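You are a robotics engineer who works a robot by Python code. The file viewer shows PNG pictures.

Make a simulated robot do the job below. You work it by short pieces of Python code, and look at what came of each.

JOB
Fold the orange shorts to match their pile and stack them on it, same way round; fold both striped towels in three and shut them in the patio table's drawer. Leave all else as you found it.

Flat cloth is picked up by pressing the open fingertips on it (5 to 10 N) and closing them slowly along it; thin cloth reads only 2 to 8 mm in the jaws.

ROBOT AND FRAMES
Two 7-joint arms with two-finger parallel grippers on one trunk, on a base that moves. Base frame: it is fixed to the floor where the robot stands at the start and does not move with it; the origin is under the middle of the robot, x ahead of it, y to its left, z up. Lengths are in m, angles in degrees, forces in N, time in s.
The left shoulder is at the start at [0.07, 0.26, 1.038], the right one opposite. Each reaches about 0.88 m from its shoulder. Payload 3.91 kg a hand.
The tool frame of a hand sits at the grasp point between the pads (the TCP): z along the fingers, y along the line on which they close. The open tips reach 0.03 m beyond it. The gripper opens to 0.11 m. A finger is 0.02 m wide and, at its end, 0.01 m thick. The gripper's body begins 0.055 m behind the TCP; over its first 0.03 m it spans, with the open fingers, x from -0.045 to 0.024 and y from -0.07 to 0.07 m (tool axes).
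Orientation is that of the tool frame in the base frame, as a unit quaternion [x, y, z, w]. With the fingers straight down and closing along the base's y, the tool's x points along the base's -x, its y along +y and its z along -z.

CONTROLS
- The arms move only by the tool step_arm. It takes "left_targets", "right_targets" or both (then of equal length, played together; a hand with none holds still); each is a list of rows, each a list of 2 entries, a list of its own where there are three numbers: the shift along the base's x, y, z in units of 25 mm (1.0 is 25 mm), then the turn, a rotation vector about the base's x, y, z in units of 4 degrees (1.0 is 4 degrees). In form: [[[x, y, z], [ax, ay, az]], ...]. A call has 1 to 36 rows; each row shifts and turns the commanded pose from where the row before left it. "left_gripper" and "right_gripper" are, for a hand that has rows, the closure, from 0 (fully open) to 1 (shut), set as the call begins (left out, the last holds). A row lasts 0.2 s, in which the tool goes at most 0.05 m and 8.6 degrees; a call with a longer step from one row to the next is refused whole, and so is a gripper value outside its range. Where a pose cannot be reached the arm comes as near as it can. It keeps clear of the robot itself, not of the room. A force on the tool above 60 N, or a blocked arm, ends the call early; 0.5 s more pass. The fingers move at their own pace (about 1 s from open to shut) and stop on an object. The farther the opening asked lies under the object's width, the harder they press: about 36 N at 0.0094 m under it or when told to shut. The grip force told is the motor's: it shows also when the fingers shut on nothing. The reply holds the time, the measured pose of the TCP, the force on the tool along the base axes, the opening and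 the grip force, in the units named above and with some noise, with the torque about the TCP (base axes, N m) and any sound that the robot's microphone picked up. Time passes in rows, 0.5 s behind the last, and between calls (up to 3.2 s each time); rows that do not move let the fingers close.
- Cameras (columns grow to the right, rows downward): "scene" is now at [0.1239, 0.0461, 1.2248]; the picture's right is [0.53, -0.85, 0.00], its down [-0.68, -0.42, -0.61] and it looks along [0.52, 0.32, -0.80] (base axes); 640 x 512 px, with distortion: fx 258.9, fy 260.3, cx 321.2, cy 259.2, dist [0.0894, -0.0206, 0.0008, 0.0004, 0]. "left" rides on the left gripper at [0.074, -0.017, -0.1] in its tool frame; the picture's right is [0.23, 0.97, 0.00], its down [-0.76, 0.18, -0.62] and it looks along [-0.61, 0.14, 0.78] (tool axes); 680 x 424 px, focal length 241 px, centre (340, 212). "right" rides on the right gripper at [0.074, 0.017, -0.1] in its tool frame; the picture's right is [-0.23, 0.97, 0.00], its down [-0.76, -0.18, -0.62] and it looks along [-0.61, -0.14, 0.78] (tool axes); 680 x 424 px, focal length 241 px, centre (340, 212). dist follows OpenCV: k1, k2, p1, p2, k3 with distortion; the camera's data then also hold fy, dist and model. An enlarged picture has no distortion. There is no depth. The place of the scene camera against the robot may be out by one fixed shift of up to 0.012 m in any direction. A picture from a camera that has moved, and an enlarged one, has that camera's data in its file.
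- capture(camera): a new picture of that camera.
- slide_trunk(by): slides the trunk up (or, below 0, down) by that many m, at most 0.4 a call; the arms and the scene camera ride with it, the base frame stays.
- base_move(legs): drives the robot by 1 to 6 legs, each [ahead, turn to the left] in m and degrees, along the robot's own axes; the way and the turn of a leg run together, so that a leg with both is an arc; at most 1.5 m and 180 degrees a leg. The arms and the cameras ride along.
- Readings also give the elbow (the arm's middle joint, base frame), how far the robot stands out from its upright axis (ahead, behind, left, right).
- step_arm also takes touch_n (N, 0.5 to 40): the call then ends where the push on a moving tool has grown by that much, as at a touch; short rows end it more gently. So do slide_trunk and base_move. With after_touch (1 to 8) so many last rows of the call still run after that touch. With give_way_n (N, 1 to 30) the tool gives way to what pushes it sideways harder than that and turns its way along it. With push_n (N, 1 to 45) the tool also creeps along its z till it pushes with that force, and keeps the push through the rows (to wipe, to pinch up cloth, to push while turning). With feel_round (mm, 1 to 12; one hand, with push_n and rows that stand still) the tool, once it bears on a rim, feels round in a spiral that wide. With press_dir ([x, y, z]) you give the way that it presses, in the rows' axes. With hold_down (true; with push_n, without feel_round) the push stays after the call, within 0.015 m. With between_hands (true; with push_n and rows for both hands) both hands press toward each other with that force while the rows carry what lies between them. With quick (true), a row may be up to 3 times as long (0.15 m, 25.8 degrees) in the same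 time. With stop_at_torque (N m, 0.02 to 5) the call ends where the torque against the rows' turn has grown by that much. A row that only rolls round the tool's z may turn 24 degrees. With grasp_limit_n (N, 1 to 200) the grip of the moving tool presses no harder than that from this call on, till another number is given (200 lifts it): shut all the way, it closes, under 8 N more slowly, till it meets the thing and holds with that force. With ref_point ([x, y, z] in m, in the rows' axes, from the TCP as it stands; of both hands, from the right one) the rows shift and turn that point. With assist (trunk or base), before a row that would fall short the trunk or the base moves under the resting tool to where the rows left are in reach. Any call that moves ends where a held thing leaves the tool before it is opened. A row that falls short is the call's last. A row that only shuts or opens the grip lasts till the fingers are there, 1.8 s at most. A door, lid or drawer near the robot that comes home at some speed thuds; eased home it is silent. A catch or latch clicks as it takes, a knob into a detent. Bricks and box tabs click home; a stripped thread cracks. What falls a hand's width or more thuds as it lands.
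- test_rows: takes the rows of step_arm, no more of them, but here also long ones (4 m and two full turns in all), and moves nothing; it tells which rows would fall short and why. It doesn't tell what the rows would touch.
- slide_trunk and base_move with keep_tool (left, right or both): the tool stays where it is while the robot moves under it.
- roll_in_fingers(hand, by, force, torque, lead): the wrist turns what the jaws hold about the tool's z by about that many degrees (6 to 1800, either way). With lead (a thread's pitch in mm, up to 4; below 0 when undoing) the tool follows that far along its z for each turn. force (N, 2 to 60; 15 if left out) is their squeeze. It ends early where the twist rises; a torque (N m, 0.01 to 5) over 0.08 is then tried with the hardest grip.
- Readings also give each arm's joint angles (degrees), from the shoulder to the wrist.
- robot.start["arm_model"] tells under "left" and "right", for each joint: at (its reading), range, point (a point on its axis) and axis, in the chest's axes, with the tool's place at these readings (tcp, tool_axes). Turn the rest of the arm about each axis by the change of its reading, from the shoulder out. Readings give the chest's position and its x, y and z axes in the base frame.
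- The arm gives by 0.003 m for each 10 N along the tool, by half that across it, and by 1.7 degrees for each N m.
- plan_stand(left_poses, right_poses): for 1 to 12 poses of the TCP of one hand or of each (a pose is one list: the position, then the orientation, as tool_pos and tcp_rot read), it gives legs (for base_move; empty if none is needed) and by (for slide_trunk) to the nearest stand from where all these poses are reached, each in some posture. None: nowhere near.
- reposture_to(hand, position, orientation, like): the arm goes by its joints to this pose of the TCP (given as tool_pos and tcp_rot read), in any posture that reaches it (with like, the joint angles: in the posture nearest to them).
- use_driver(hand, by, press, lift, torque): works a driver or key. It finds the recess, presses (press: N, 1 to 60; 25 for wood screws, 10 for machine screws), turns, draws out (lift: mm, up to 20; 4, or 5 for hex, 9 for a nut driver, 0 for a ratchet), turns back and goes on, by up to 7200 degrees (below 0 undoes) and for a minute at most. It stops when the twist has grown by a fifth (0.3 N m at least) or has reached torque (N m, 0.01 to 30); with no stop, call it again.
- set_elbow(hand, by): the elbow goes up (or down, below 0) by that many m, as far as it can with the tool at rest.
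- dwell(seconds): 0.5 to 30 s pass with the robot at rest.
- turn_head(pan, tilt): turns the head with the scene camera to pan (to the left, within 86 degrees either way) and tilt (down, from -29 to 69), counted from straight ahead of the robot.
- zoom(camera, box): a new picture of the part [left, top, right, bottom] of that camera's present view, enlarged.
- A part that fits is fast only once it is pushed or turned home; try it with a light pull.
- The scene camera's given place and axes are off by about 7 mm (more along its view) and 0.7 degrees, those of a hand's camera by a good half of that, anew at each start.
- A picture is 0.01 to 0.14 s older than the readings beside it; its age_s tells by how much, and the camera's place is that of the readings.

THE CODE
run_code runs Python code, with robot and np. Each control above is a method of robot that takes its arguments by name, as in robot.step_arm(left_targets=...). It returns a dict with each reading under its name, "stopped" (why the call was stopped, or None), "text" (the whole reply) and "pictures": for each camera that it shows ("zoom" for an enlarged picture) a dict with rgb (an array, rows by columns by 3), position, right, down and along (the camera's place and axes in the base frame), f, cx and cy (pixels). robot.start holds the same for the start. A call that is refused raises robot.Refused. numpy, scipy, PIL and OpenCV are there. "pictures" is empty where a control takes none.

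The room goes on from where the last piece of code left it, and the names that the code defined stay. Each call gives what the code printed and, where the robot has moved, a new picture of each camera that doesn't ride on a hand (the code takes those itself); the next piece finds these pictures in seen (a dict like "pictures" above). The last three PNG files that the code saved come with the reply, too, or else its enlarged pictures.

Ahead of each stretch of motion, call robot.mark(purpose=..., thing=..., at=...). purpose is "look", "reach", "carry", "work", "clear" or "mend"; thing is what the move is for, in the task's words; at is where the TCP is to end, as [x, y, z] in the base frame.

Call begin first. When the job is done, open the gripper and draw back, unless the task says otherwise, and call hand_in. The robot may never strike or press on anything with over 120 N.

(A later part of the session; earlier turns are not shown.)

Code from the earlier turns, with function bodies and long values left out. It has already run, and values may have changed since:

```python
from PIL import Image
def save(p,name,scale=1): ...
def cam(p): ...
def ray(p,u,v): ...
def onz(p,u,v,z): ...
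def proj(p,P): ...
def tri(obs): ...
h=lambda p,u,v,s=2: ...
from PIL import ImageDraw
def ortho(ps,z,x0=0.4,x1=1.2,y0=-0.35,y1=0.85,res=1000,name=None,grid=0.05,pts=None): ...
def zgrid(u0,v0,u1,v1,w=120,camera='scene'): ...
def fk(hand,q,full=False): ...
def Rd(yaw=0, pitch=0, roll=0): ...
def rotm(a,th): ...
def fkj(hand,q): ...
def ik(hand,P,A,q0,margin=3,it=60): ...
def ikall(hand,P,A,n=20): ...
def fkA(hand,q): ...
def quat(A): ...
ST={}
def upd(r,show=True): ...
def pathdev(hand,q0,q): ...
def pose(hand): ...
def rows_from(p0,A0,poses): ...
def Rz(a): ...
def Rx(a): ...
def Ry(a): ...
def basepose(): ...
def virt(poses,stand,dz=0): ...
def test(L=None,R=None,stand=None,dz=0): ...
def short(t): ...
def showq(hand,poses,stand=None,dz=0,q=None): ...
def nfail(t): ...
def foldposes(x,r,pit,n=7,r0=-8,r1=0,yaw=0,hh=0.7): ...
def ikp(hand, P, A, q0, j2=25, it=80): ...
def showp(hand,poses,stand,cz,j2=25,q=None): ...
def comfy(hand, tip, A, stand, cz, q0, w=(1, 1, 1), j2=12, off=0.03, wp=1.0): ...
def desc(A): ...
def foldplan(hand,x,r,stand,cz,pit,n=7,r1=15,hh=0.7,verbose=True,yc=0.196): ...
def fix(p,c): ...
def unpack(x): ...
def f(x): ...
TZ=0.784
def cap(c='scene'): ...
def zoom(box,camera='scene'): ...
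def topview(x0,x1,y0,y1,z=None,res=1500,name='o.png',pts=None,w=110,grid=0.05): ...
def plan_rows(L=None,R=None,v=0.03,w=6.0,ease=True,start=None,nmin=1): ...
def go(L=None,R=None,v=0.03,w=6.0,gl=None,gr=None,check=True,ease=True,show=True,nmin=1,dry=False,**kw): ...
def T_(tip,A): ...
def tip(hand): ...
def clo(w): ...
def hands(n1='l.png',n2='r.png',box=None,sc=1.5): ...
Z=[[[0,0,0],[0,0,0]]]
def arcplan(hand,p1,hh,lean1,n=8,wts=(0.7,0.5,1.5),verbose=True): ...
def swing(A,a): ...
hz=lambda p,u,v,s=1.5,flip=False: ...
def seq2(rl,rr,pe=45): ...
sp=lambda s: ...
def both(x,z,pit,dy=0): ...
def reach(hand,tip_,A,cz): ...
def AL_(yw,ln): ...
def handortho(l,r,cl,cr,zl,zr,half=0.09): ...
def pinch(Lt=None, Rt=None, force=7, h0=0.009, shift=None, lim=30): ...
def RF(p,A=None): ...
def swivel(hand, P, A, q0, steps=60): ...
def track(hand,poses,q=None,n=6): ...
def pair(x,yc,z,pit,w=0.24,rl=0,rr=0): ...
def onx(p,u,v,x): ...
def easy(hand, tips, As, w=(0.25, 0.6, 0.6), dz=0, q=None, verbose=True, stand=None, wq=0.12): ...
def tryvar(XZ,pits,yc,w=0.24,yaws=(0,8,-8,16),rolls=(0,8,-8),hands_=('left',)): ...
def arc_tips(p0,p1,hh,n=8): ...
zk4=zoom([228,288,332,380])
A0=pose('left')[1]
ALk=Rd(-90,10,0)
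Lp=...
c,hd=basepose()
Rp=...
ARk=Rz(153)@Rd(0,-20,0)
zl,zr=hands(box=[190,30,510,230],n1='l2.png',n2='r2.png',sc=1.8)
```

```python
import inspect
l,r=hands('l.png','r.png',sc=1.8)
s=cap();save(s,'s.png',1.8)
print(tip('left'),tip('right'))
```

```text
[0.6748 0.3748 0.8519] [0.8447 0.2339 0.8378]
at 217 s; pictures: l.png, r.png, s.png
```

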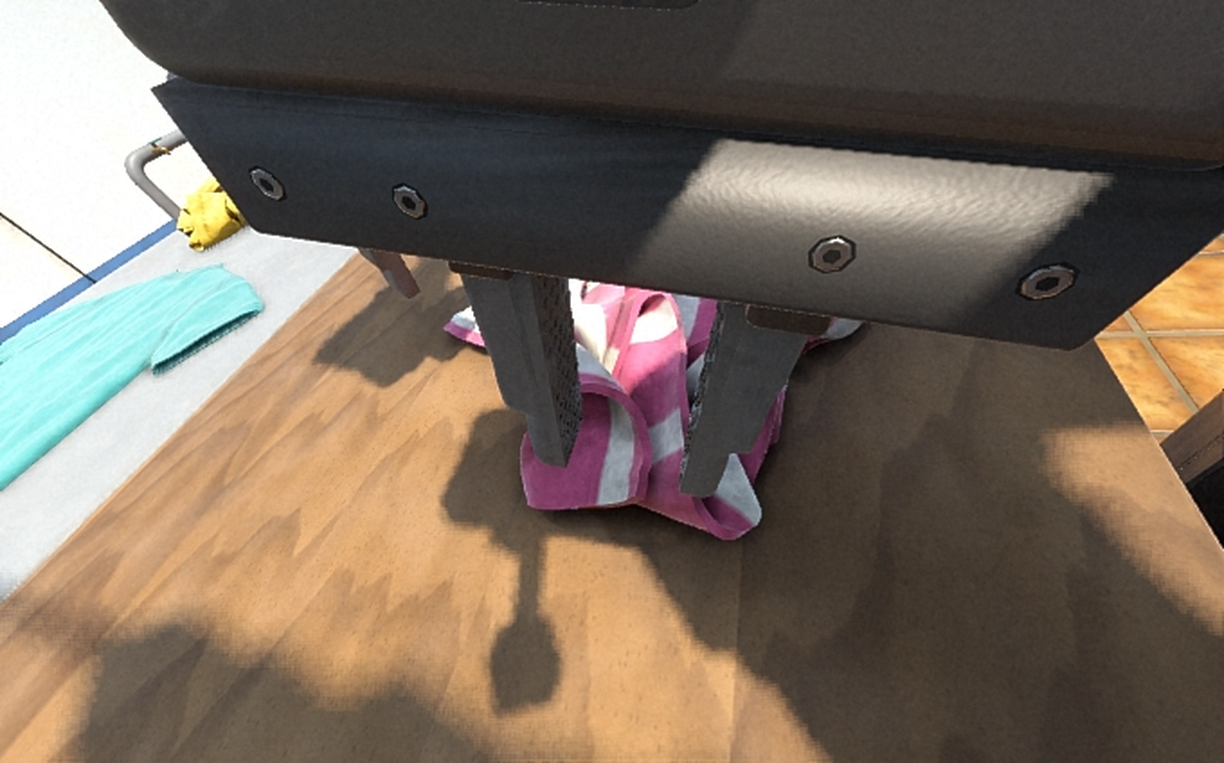

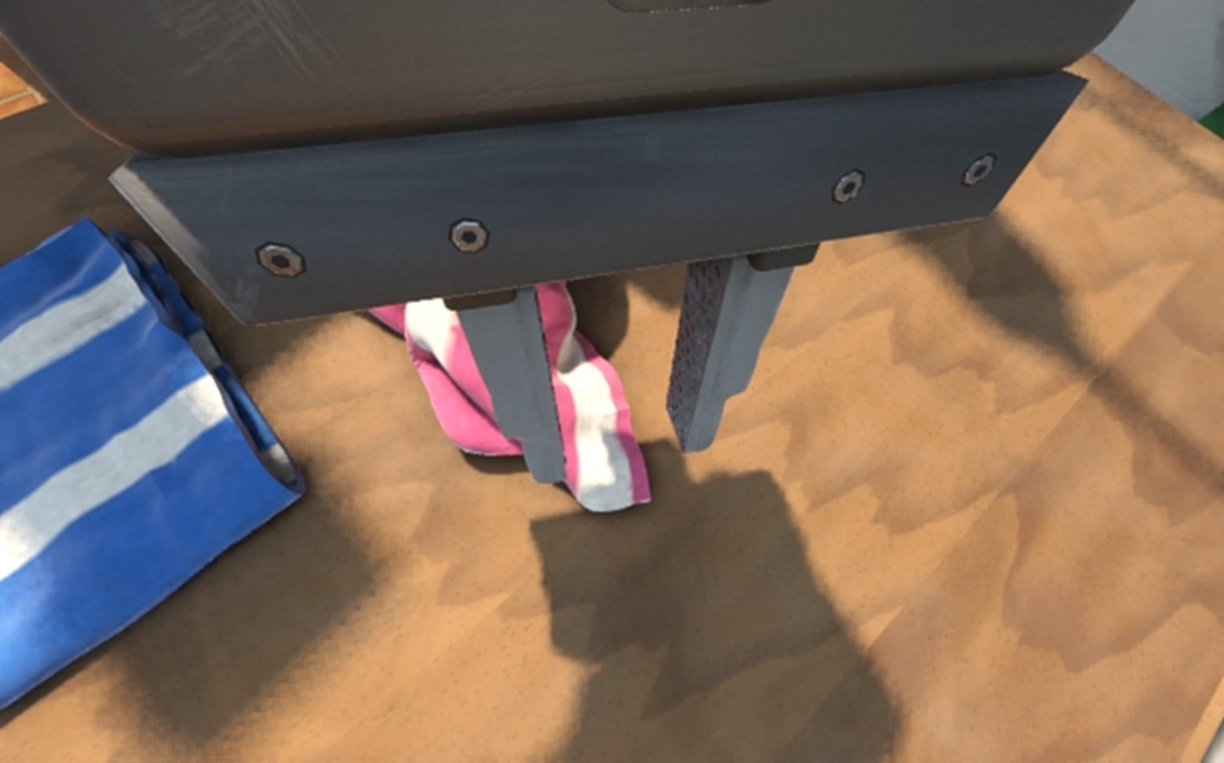

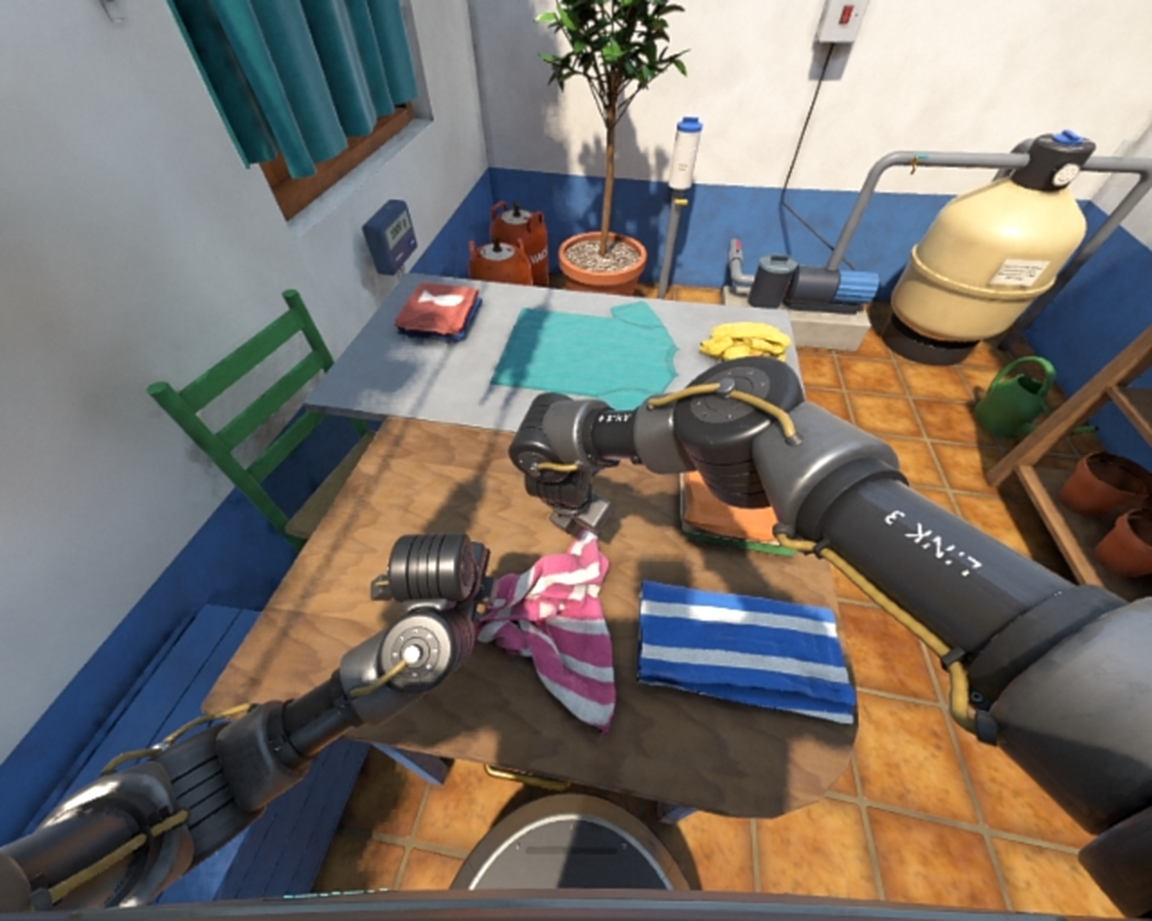

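```python
def flipsave(p,n,sc):
    Image.fromarray(np.asarray(p['rgb']).astype(np.uint8)[::-1,::-1]).resize((int(p['rgb'].shape[1]*sc),int(p['rgb'].shape[0]*sc)),Image.LANCZOS).save(n)
flipsave(zl,'l2.png',1.8);flipsave(zr,'r2.png',1.8);save(zk4,'z1.png',2)
K1,e1=tri([hz(zl,712,320,1.8,True),h(zk4,237,665,2)])
K2,e2=tri([hz(zr,732,320,1.8,True),h(zk4,824,68,2)])
print(K1,e1,K2,e2)
```

```text
[0.6787 0.3696 0.8108] [0.0023, 0.0023] [0.8656 0.2392 0.7951] [0.0024, 0.0024]
at 217 s; pictures: l2.png, r2.png, z1.png
```

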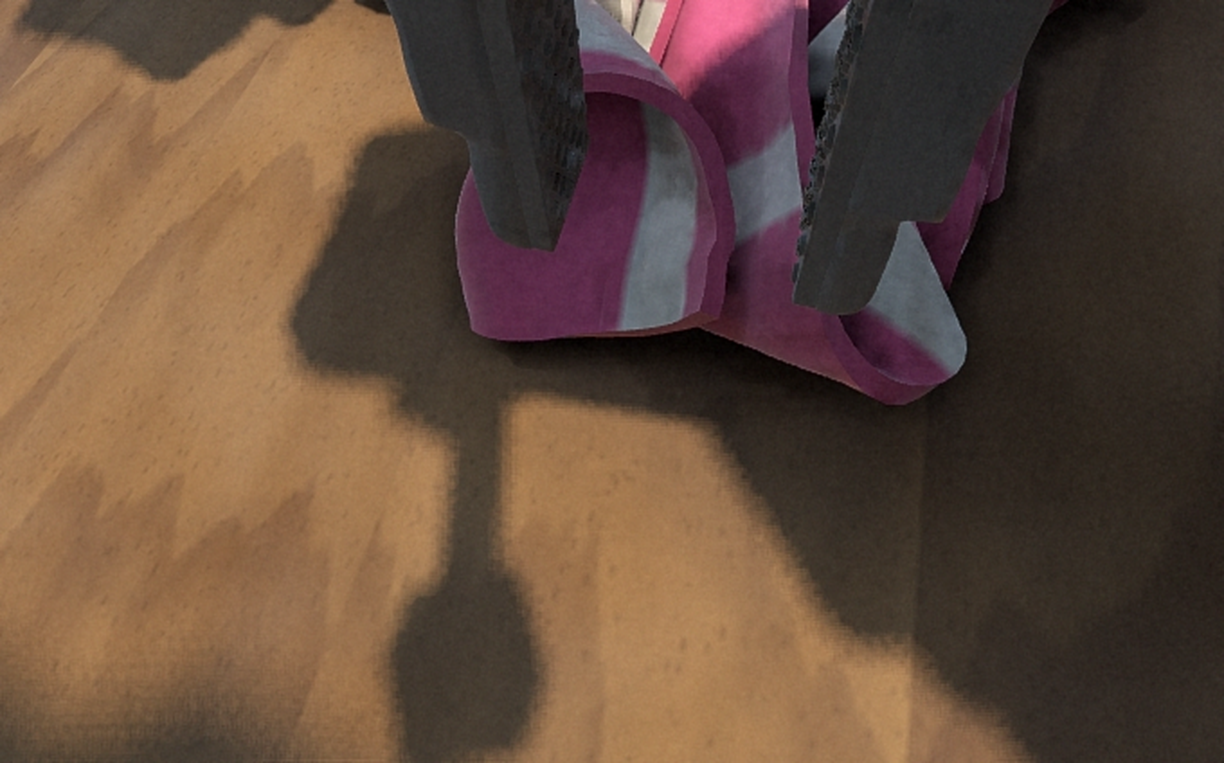

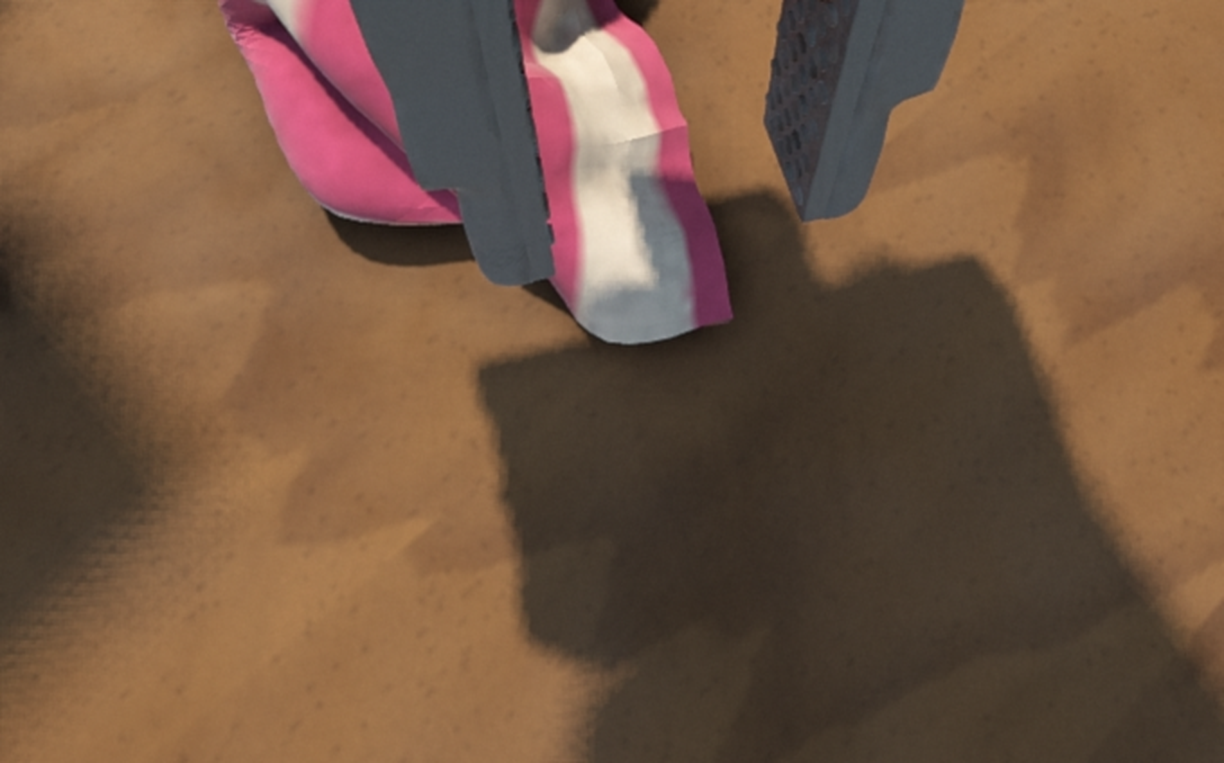

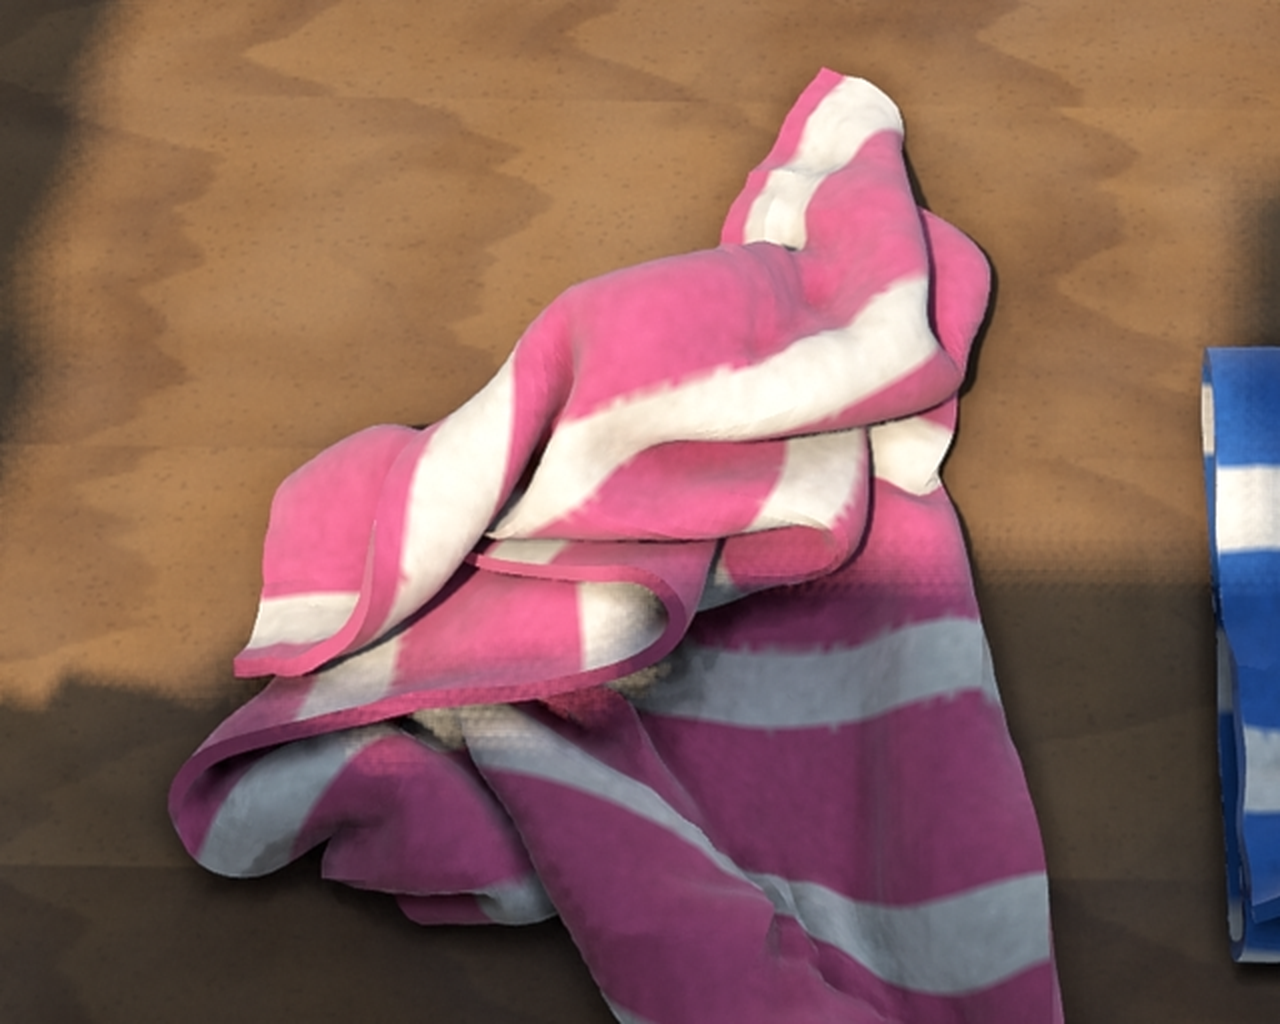

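```python
def poly(ps,n=25):
    ps=np.array(ps,float);return np.concatenate([np.linspace(a,b,n,endpoint=False) for a,b in zip(ps[:-1],ps[1:])]+[ps[-1:]])
eS=poly([(237,665),(275,668),(310,664),(340,645),(360,608),(370,560),(378,500),(395,458),(430,428),(480,385),(520,335)])
for u,v in [(712,320),(718,285),(726,225),(718,175),(700,135),(675,105),(645,89),(610,81),(585,81)]:
    best=min(((tri([hz(zl,u,v,1.8,True),h(zk4,a,b,2)]),a,b) for a,b in eS),key=lambda t:t[0][1][0])
    print((u,v),best[0][0].round(4),best[0][1],round(best[1]),round(best[2]))
print('long edge of flap')
eS2=poly([(237,665),(250,640),(260,598),(268,540),(276,490),(320,452),(380,425)])
for u,v in [(690,318),(622,333),(550,338),(480,333)]:
    best=min(((tri([hz(zl,u,v,1.8,True),h(zk4,a,b,2)]),a,b) for a,b in eS2),key=lambda t:t[0][1][0])
    print((u,v),best[0][0].round(4),best[0][1],round(best[1]),round(best[2]))
print(zl['position'],zk4['position'])
print(tri([hz(zl,622,333,1.8,True),h(zk4,260,598,2)]),tri([hz(zl,686,315,1.8,True),h(zk4,248,648,2)]))
```

```text
(712, 320) [0.6787 0.3696 0.8108] [0.0023, 0.0023] 237 665
(718, 285) [0.6756 0.3669 0.82  ] [0.0019, 0.0019] 237 665
(726, 225) [0.6709 0.3628 0.8343] [0.001, 0.001] 237 665
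(718, 175) [0.6764 0.347  0.8254] [0.0, 0.0] 314 662
(700, 135) [0.6807 0.34   0.8287] [0.0, 0.0] 343 639
(675, 105) [0.6855 0.3364 0.8335] [0.0001, 0.0001] 358 612
(645, 89) [0.6914 0.335  0.8366] [0.0001, 0.0001] 365 583
(610, 81) [0.6985 0.3344 0.8383] [0.0001, 0.0001] 371 553
(585, 81) [0.7039 0.3345 0.8384] [0.0, 0.0] 374 531
long edge of flap
(690, 318) [0.6812 0.3698 0.81  ] [0.0003, 0.0003] 237 665
(622, 333) [0.6979 0.3703 0.8002] [0.0, 0.0] 256 616
(550, 338) [0.7154 0.3716 0.7964] [0.0, 0.0] 266 556
(480, 333) [0.7325 0.3723 0.796 ] [0.0, 0.0] 275 494
[0.6265 0.4421 0.9697] [0.4004 0.1638 1.5301]
(array([0.7004, 0.3698, 0.7999]), [0.0022, 0.0022]) (array([0.6843, 0.3682, 0.8085]), [0.0019, 0.0019])
at 217 s; pictures: none, as the robot has not moved
```

```python
eS3=poly([(180,800),(200,765),(260,738),(330,718),(400,704),(500,690),(600,670),(655,648),(678,615)])
for u,v in [(900,392),(860,370),(840,330),(808,200),(800,120),(797,50),(798,5)]:
    best=min(((tri([hz(zl,u,v,1.8,True),h(zk4,a,b,2)]),a,b) for a,b in eS3),key=lambda t:t[0][1][0])
    print((u,v),best[0][0].round(4),best[0][1],round(best[1]),round(best[2]))
print('stripe')
eS4=poly([(260,598),(310,594),(358,594)])
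for u,v in [(622,333),(628,290),(635,250),(641,210),(645,170),(648,120)]:
    best=min(((tri([hz(zl,u,v,1.8,True),h(zk4,a,b,2)]),a,b) for a,b in eS4),key=lambda t:t[0][1][0])
    print((u,v),best[0][0].round(4),best[0][1],round(best[1]),round(best[2]))
print('lower layer stripe', tri([hz(zl,793,125,1.8,True),h(zk4,395,692,2)]),tri([hz(zl,800,210,1.8,True),h(zk4,300,717,2)]))
print('K2 edge')
eS5=poly([(824,68),(790,120),(750,178),(728,218),(722,245)])
for u,v in [(732,320),(715,230),(690,170),(685,127),(665,60)]:
    best=min(((tri([hz(zr,u,v,1.8,True),h(zk4,a,b,2)]),a,b) for a,b in eS5),key=lambda t:t[0][1][0])
    print((u,v),best[0][0].round(4),best[0][1],round(best[1]),round(best[2]), onz(*hz(zr,u,v,1.8,True),0.79).round(4))
print(ST['left_joint angles'],ST['right_joint angles'],ST['left_elbow'],ST['right_elbow'])
```

```text
(900, 392) [0.6445 0.3779 0.8109] [0.0037, 0.0037] 180 800
(860, 370) [0.6479 0.3767 0.8116] [0.0, 0.0] 180 800
(840, 330) [0.651  0.3728 0.8182] [0.0001, 0.0001] 193 778
(808, 200) [0.6576 0.3533 0.8283] [0.0001, 0.0001] 271 735
(800, 120) [0.6609 0.3374 0.8311] [0.0, 0.0] 338 716
(797, 50) [0.6632 0.3218 0.8335] [0.0, 0.0] 404 703
(798, 5) [0.6644 0.3105 0.8346] [0.0, 0.0] 452 697
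stripe
(622, 333) [0.7004 0.3698 0.7999] [0.0022, 0.0022] 260 598
(628, 290) [0.6957 0.3663 0.8126] [0.0017, 0.0017] 260 598
(635, 250) [0.6915 0.3633 0.8234] [0.0014, 0.0014] 260 598
(641, 210) [0.6877 0.3605 0.8334] [0.0011, 0.0011] 260 598
(645, 170) [0.6845 0.3579 0.8426] [0.0006, 0.0006] 260 598
(648, 120) [0.6837 0.3506 0.8473] [0.0, 0.0] 286 596
lower layer stripe (array([0.6685, 0.328 , 0.8183]), [0.0031, 0.0031]) (array([0.6628, 0.3496, 0.8198]), [0.002, 0.002])
K2 edge
(732, 320) [0.8669 0.2457 0.7714] [0.0, 0.0] 800 105 [0.8661 0.2425 0.79  ]
(715, 230) [0.849  0.2566 0.7678] [0.0001, 0.0001] 760 164 [0.85   0.2518 0.79  ]
(690, 170) [0.8355 0.2588 0.7784] [0.0, 0.0] 746 186 [0.8367 0.256  0.79  ]
(685, 127) [0.8265 0.2642 0.7763] [0.0009, 0.0009] 728 218 [0.8287 0.2614 0.79  ]
(665, 60) [0.8152 0.263  0.7973] [0.0026, 0.0026] 728 218 [0.8139 0.268  0.79  ]
[16.6, 16.9, -55.9, 112.3, 59.7, -103.8, -100.2] [76.3, -13.7, -121.8, 52.8, -65.2, -13.2, 18.0] [0.401, 0.537, 0.989] [0.697, 0.087, 1.237]
at 217 s; pictures: none, as the robot has not moved
```

```python
AL1=Rd(-70,20,0);f=AL1[:,2];n=AL1[:,1]*np.sign(AL1[0,1]);print(f,n)
G1=np.array([0.679,0.343,0.827])
tL=G1+0.017*f+0.008*n
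pre=tL-0.026*f
tR=np.array([0.843,0.2456,0.785])
print(tL,pre)
robot.mark(purpose='reach',thing='pink striped towel',at=(tL-0.03*f).round(3).tolist())
go([T_(pre+[0,0.006,0.008],AL1),T_(pre,AL1)],[T_(tR+[0,0,0.04],ARk),T_(tR+[0,0,0.027],ARk)],v=0.015,gl=clo(0.026))
zl2,zr2=zoom([230,90,450,228],'left'),zoom([230,90,450,228],'right')
flipsave(zl2,'l2.png',1.8);flipsave(zr2,'r2.png',1.8)
```

```text
[ 0.342   0.     -0.9397] [0.883  0.342  0.3214]
[0.6919 0.3457 0.8136] [0.683  0.3457 0.838 ]
t=219.0 stop=None
 L [0.6721, 0.3457, 0.8668] F=[-1.0, 0.0, 0.9] op=0.0256 gf=0.1 q=[17, 15, -62, 109, 65, -96, -80]
 R [0.8347, 0.2501, 0.8403] F=[-0.2, 0.1, 0.0] op=0.0362 gf=0.0 q=[71, -17, -121, 42, -64, -15, 12]
  left joints allow a turn about the tool's z of: [160.0, -260.0] | right joints allow a turn about the tool's z of: [290.0, -200.0] | stops so far: 3
at 219 s; pictures: scene, l2.png, r2.png
```

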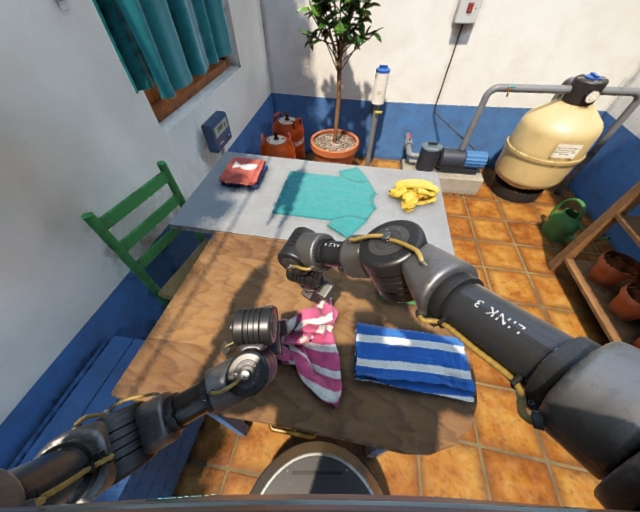

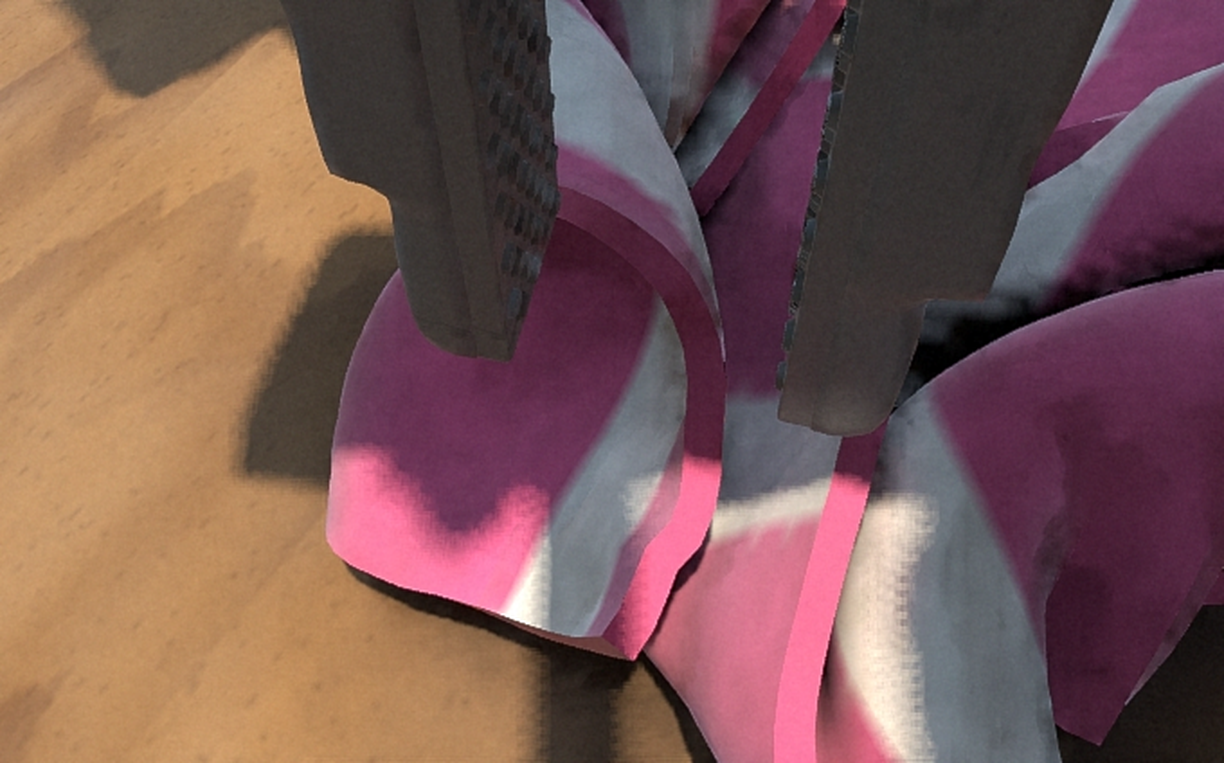

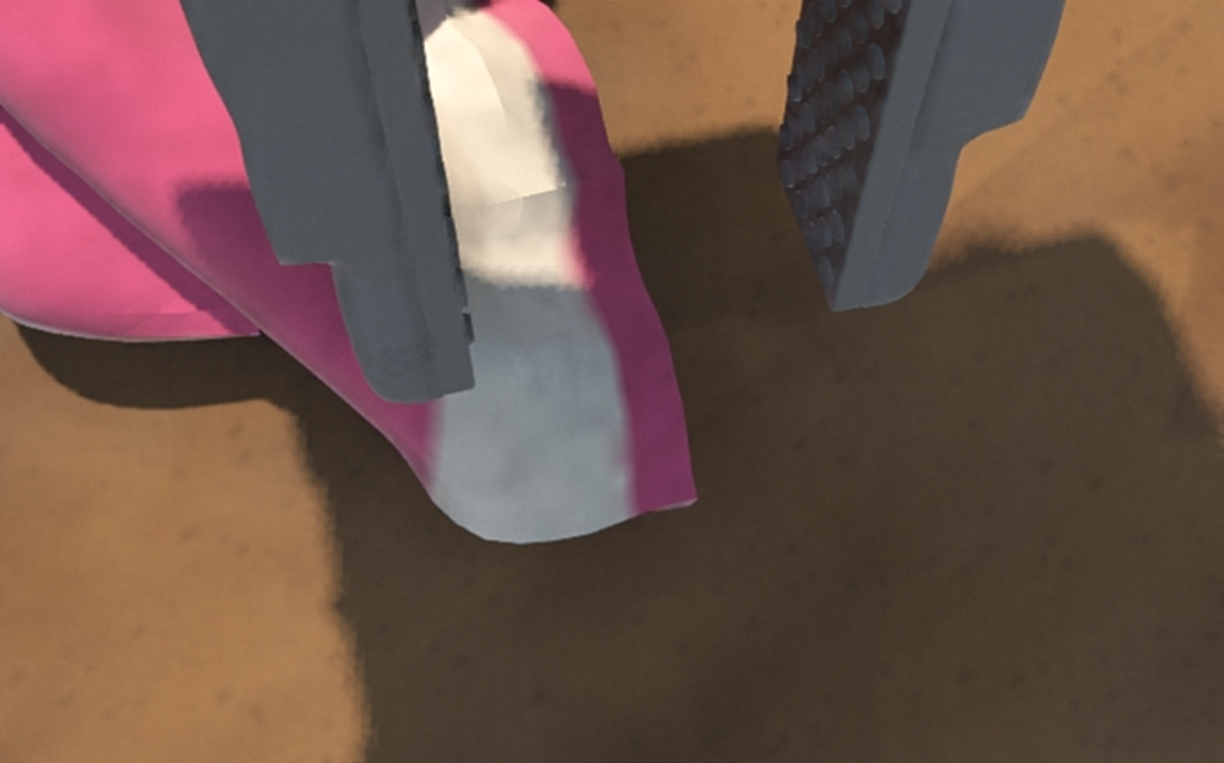

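```python
print('corner',tri([hz(zl,712,320,1.8,True),h(zk4,237,665,2),hz(zl2,620,648,1.8,True)]))
for u,v in [(670,570),(697,500),(706,400),(695,310),(650,245),(570,203)]:
    best=min(((tri([hz(zl2,u,v,1.8,True),h(zk4,a,b,2)]),a,b) for a,b in eS),key=lambda t:t[0][1][0])
    print((u,v),best[0][0].round(4),best[0][1],round(best[1]),round(best[2]))
for u,v in [(797,700),(825,560),(860,445)]:
    best=min(((tri([hz(zl2,u,v,1.8,True),h(zk4,a,b,2)]),a,b) for a,b in eS3),key=lambda t:t[0][1][0])
    print((u,v),best[0][0].round(4),best[0][1],round(best[1]),round(best[2]))
def fingertips(t,A,op):
    out=[]
    for s_ in(1,-1):
        out.append([t+A[:,1]*s_*(op/2+b)+A[:,0]*a for a,b in((-.01,0),(.01,0),(.01,.01),(-.01,.01),(-.01,0))])
    return np.array(out)
def overlay(p,name,polys,sc=1.8,cols=('lime','cyan','yellow')):
    flipsave(p,name,sc);im=Image.open(name);d=ImageDraw.Draw(im);H,W=p['rgb'].shape[:2]
    for k,ps in enumerate(polys):
        for P in ps:
            uv=proj(p,P);d.line([((W-1-u+.5)*sc,(H-1-v+.5)*sc) for u,v in uv],fill=cols[k%3],width=2)
    im.save(name)
overlay(zl2,'l2.png',[fingertips(tip('left'),pose('left')[1],0.0256),fingertips(tL-0.014*f,AL1,0.0256),fingertips(tL,AL1,0.0256)])
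overlay(zr2,'r2.png',[fingertips(tip('right'),pose('right')[1],0.036),fingertips(tR+[0,0,0.003],ARk,0.036)])
print(tri([hz(zr,732,320,1.8,True),h(zk4,824,68,2),hz(zr2,696,499,1.8,True)]),tri([hz(zr,732,320,1.8,True),hz(zr2,696,499,1.8,True)]))
```

```text
corner (array([0.6782, 0.369 , 0.8107]), [0.002, 0.0028, 0.0013])
(670, 570) [0.6845 0.3545 0.7996] [0.0012, 0.0012] 309 664
(697, 500) [0.6788 0.3507 0.8139] [0.0014, 0.0014] 309 664
(706, 400) [0.6734 0.347  0.8308] [0.0002, 0.0002] 307 664
(695, 310) [0.6627 0.3526 0.8574] [0.0, 0.0] 252 666
(650, 245) [0.6864 0.335  0.8373] [0.0, 0.0] 361 602
(570, 203) [0.698  0.3341 0.8393] [0.0, 0.0] 371 553
(797, 700) [0.6506 0.369  0.8274] [0.0, 0.0] 200 765
(825, 560) [0.6507 0.3597 0.8364] [0.0, 0.0] 231 751
(860, 445) [0.6479 0.354  0.8479] [0.0, 0.0] 243 746
(array([0.8655, 0.2401, 0.7953]), [0.0015, 0.0032, 0.0018]) (array([0.8661, 0.2431, 0.7861]), [0.0002, 0.0002])
at 219 s; pictures: l2.png, r2.png
```

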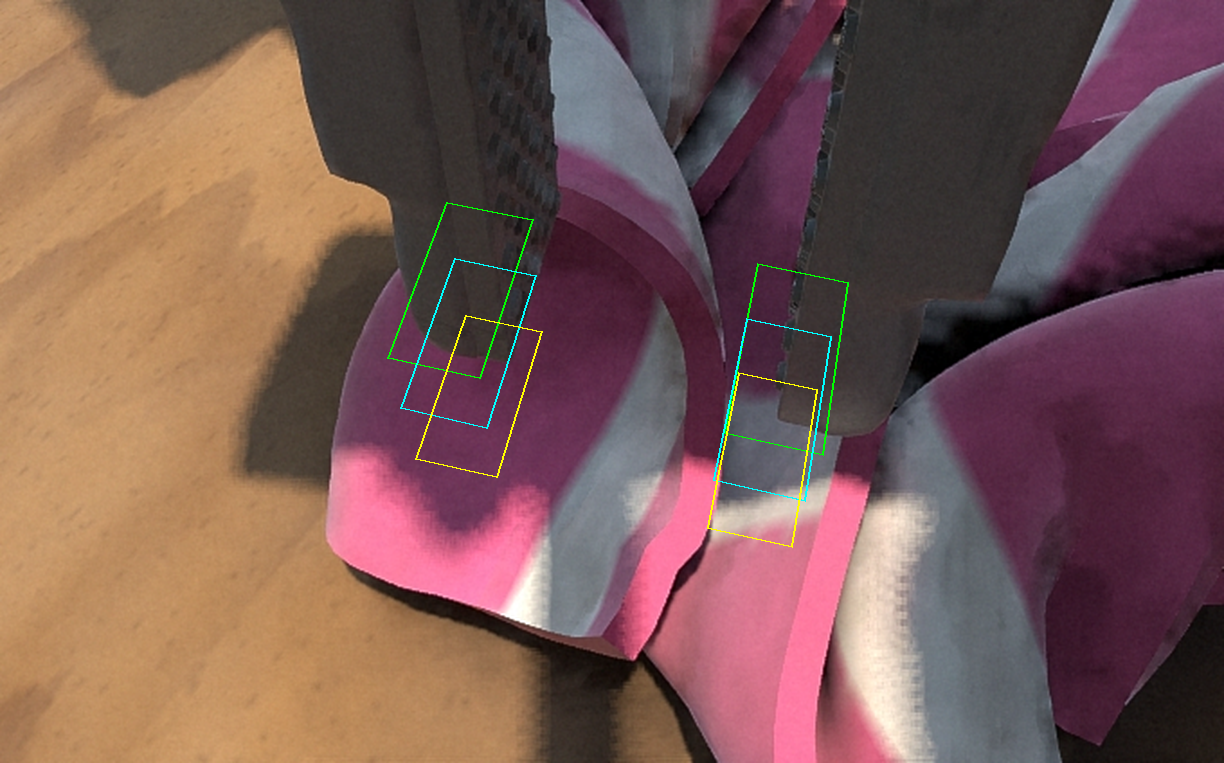

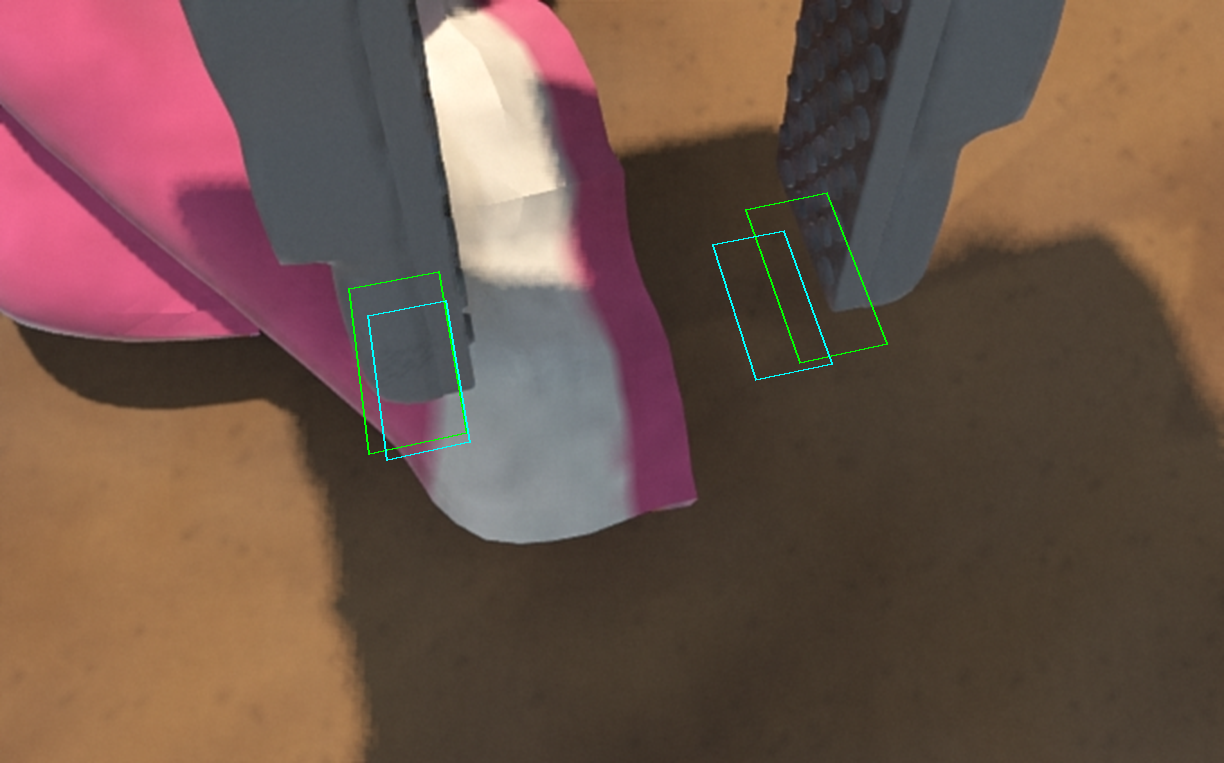

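```python
tL=tL+[0.003,0,0]
tR=np.array([0.8435,0.2465,0.785])
go([T_(tL-0.018*f,AL1),T_(tL,AL1)],[T_(tR+[0,0,0.02],ARk),T_(tR+[0,0,0.009],ARk)],v=0.01)
zl3,zr3=zoom([230,90,450,228],'left'),zoom([230,90,450,228],'right')
flipsave(zl3,'l2.png',1.8);flipsave(zr3,'r2.png',1.8)
```

```text
t=220.3 stop=None
 L [0.6849, 0.3455, 0.8418] F=[-0.9, -0.1, 1.1] op=0.0256 gf=0.1 q=[11, 7, -50, 103, 64, -89, -92]
 R [0.8341, 0.251, 0.8223] F=[-0.1, 0.2, 0.1] op=0.0362 gf=0.1 q=[68, -18, -118, 36, -63, -16, 6]
  left joints allow a turn about the tool's z of: [190.0, -280.0] | right joints allow a turn about the tool's z of: [290.0, -200.0] | stops so far: 3
at 220 s; pictures: scene, l2.png, r2.png
```

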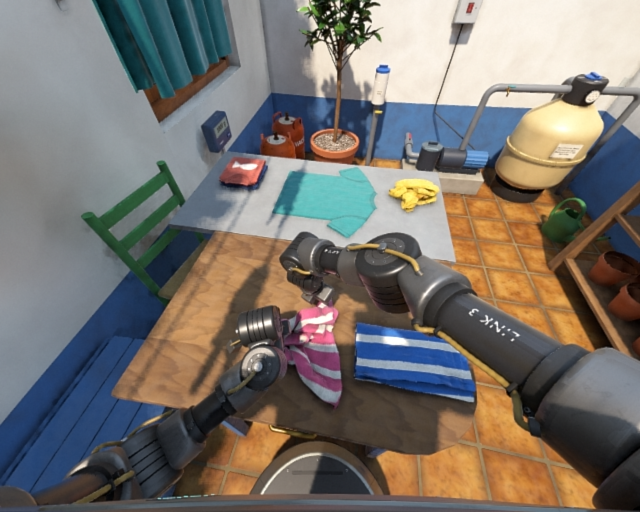

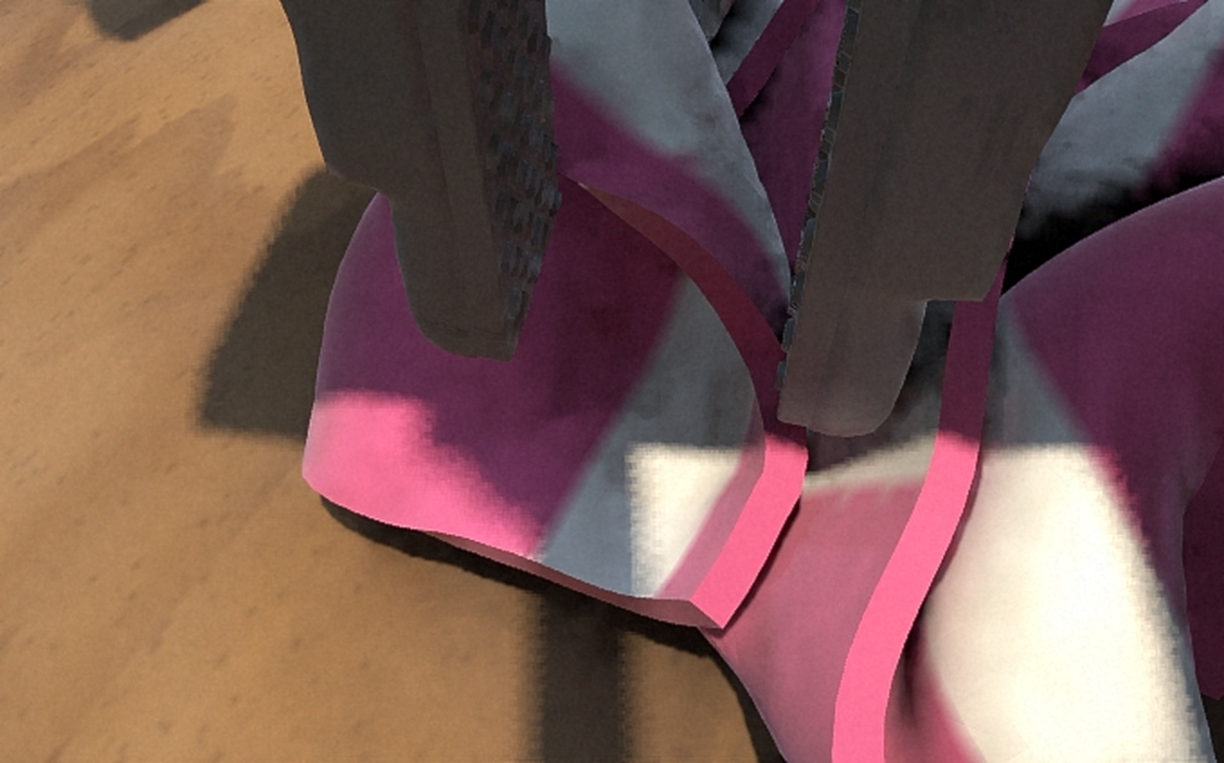

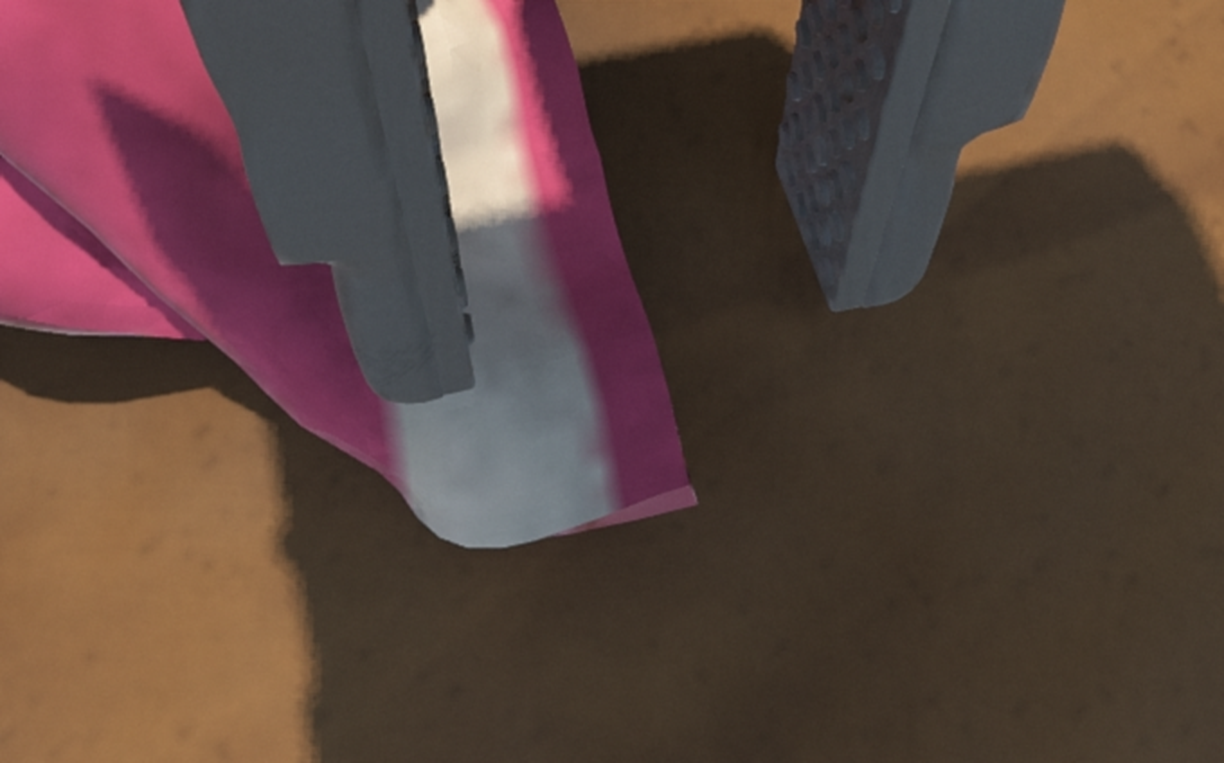

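```python
upd(robot.step_arm(left_targets=Z*2,left_gripper=clo(0.038)))
zl4=zoom([230,90,450,228],'left');flipsave(zl4,'l2.png',1.8)
print(tri([hz(zl3,705,615,1.8,True),hz(zl2,620,648,1.8,True)]))
s=cap();print(proj(s,[tL]))
zs=zoom([255,320,315,368]);save(zs,'z2.png',1.5)
```

```text
t=221.1 stop=None
 L [0.6847, 0.3454, 0.8414] F=[-0.8, 0.0, 1.0] op=0.0374 gf=0.1 q=[10, 7, -49, 103, 63, -89, -93]
 R [0.8342, 0.2512, 0.822] F=[-0.2, 0.1, 0.1] op=0.0362 gf=0.0 q=[68, -18, -118, 37, -63, -16, 7]
  left joints allow a turn about the tool's z of: [190.0, -280.0] | stops so far: 3
(array([0.6485, 0.3824, 0.8594]), [0.002, 0.002])
[[279.3114 334.2009]]
at 221 s; pictures: scene, l2.png, z2.png
```

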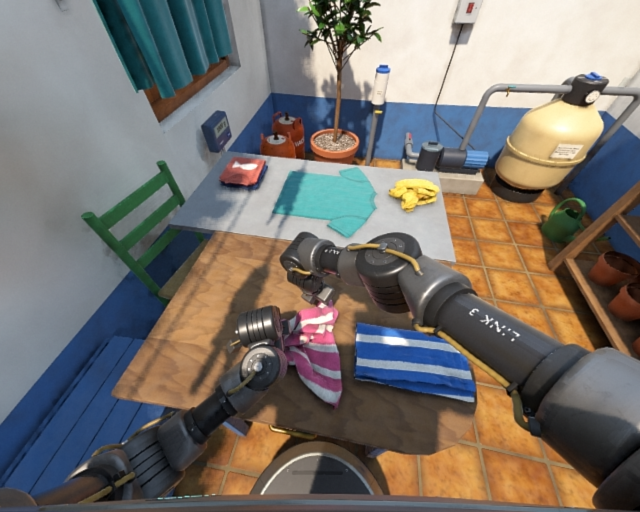

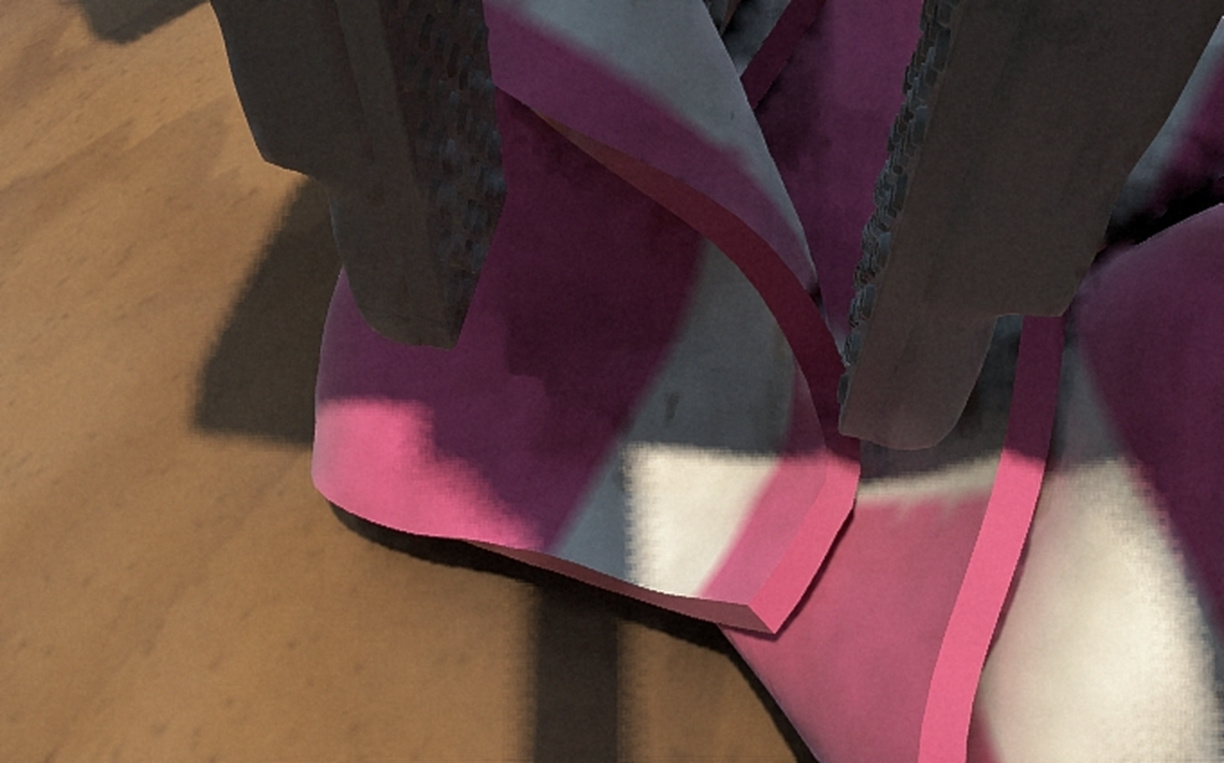

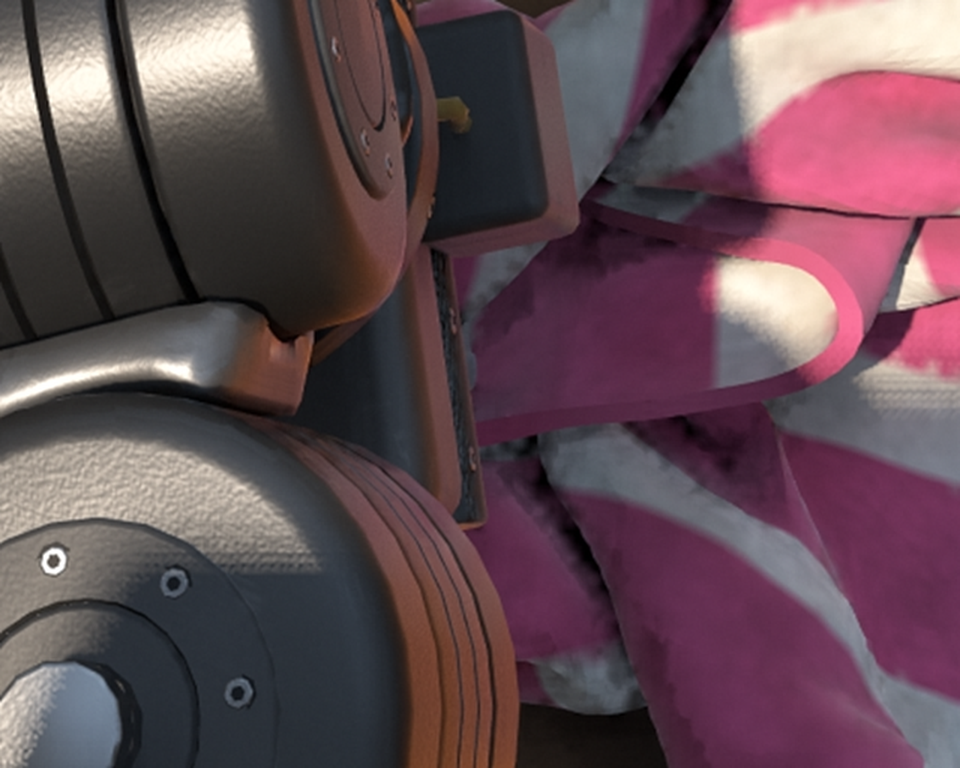

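```python
robot.mark(purpose='mend',thing='pink striped towel',at=[0.665,0.346,0.855])
AL2=Rd(-75,35,0);f2=AL2[:,2];n2=AL2[:,1]*np.sign(AL2[0,1])
p0,A0=pose('left');lf=tip('left')-n*0.0187;print('lower finger now',lf)
lf1=lf+[-0.004,0.002,0.02]
go([T_(tip('left')+[0,0,0.012],AL1),T_(lf1+n2*0.015,AL2)],None,v=0.012,gl=clo(0.03))
zl5=zoom([230,90,450,228],'left');flipsave(zl5,'l2.png',1.8)
```

```text
lower finger now [0.6784 0.3389 0.8072]
t=222.6 stop=None
 L [0.6703, 0.3445, 0.8604] F=[-1.2, 0.4, 1.6] op=0.0304 gf=0.1 q=[0, 8, -47, 113, 56, -71, -93]
 R [0.8341, 0.2509, 0.8221] F=[-0.3, 0.1, 0.0] op=0.0362 gf=0.0 q=[68, -18, -118, 36, -63, -16, 6]
  left joints allow a turn about the tool's z of: [290.0, -50.0] | stops so far: 3
at 223 s; pictures: scene, l2.png
```

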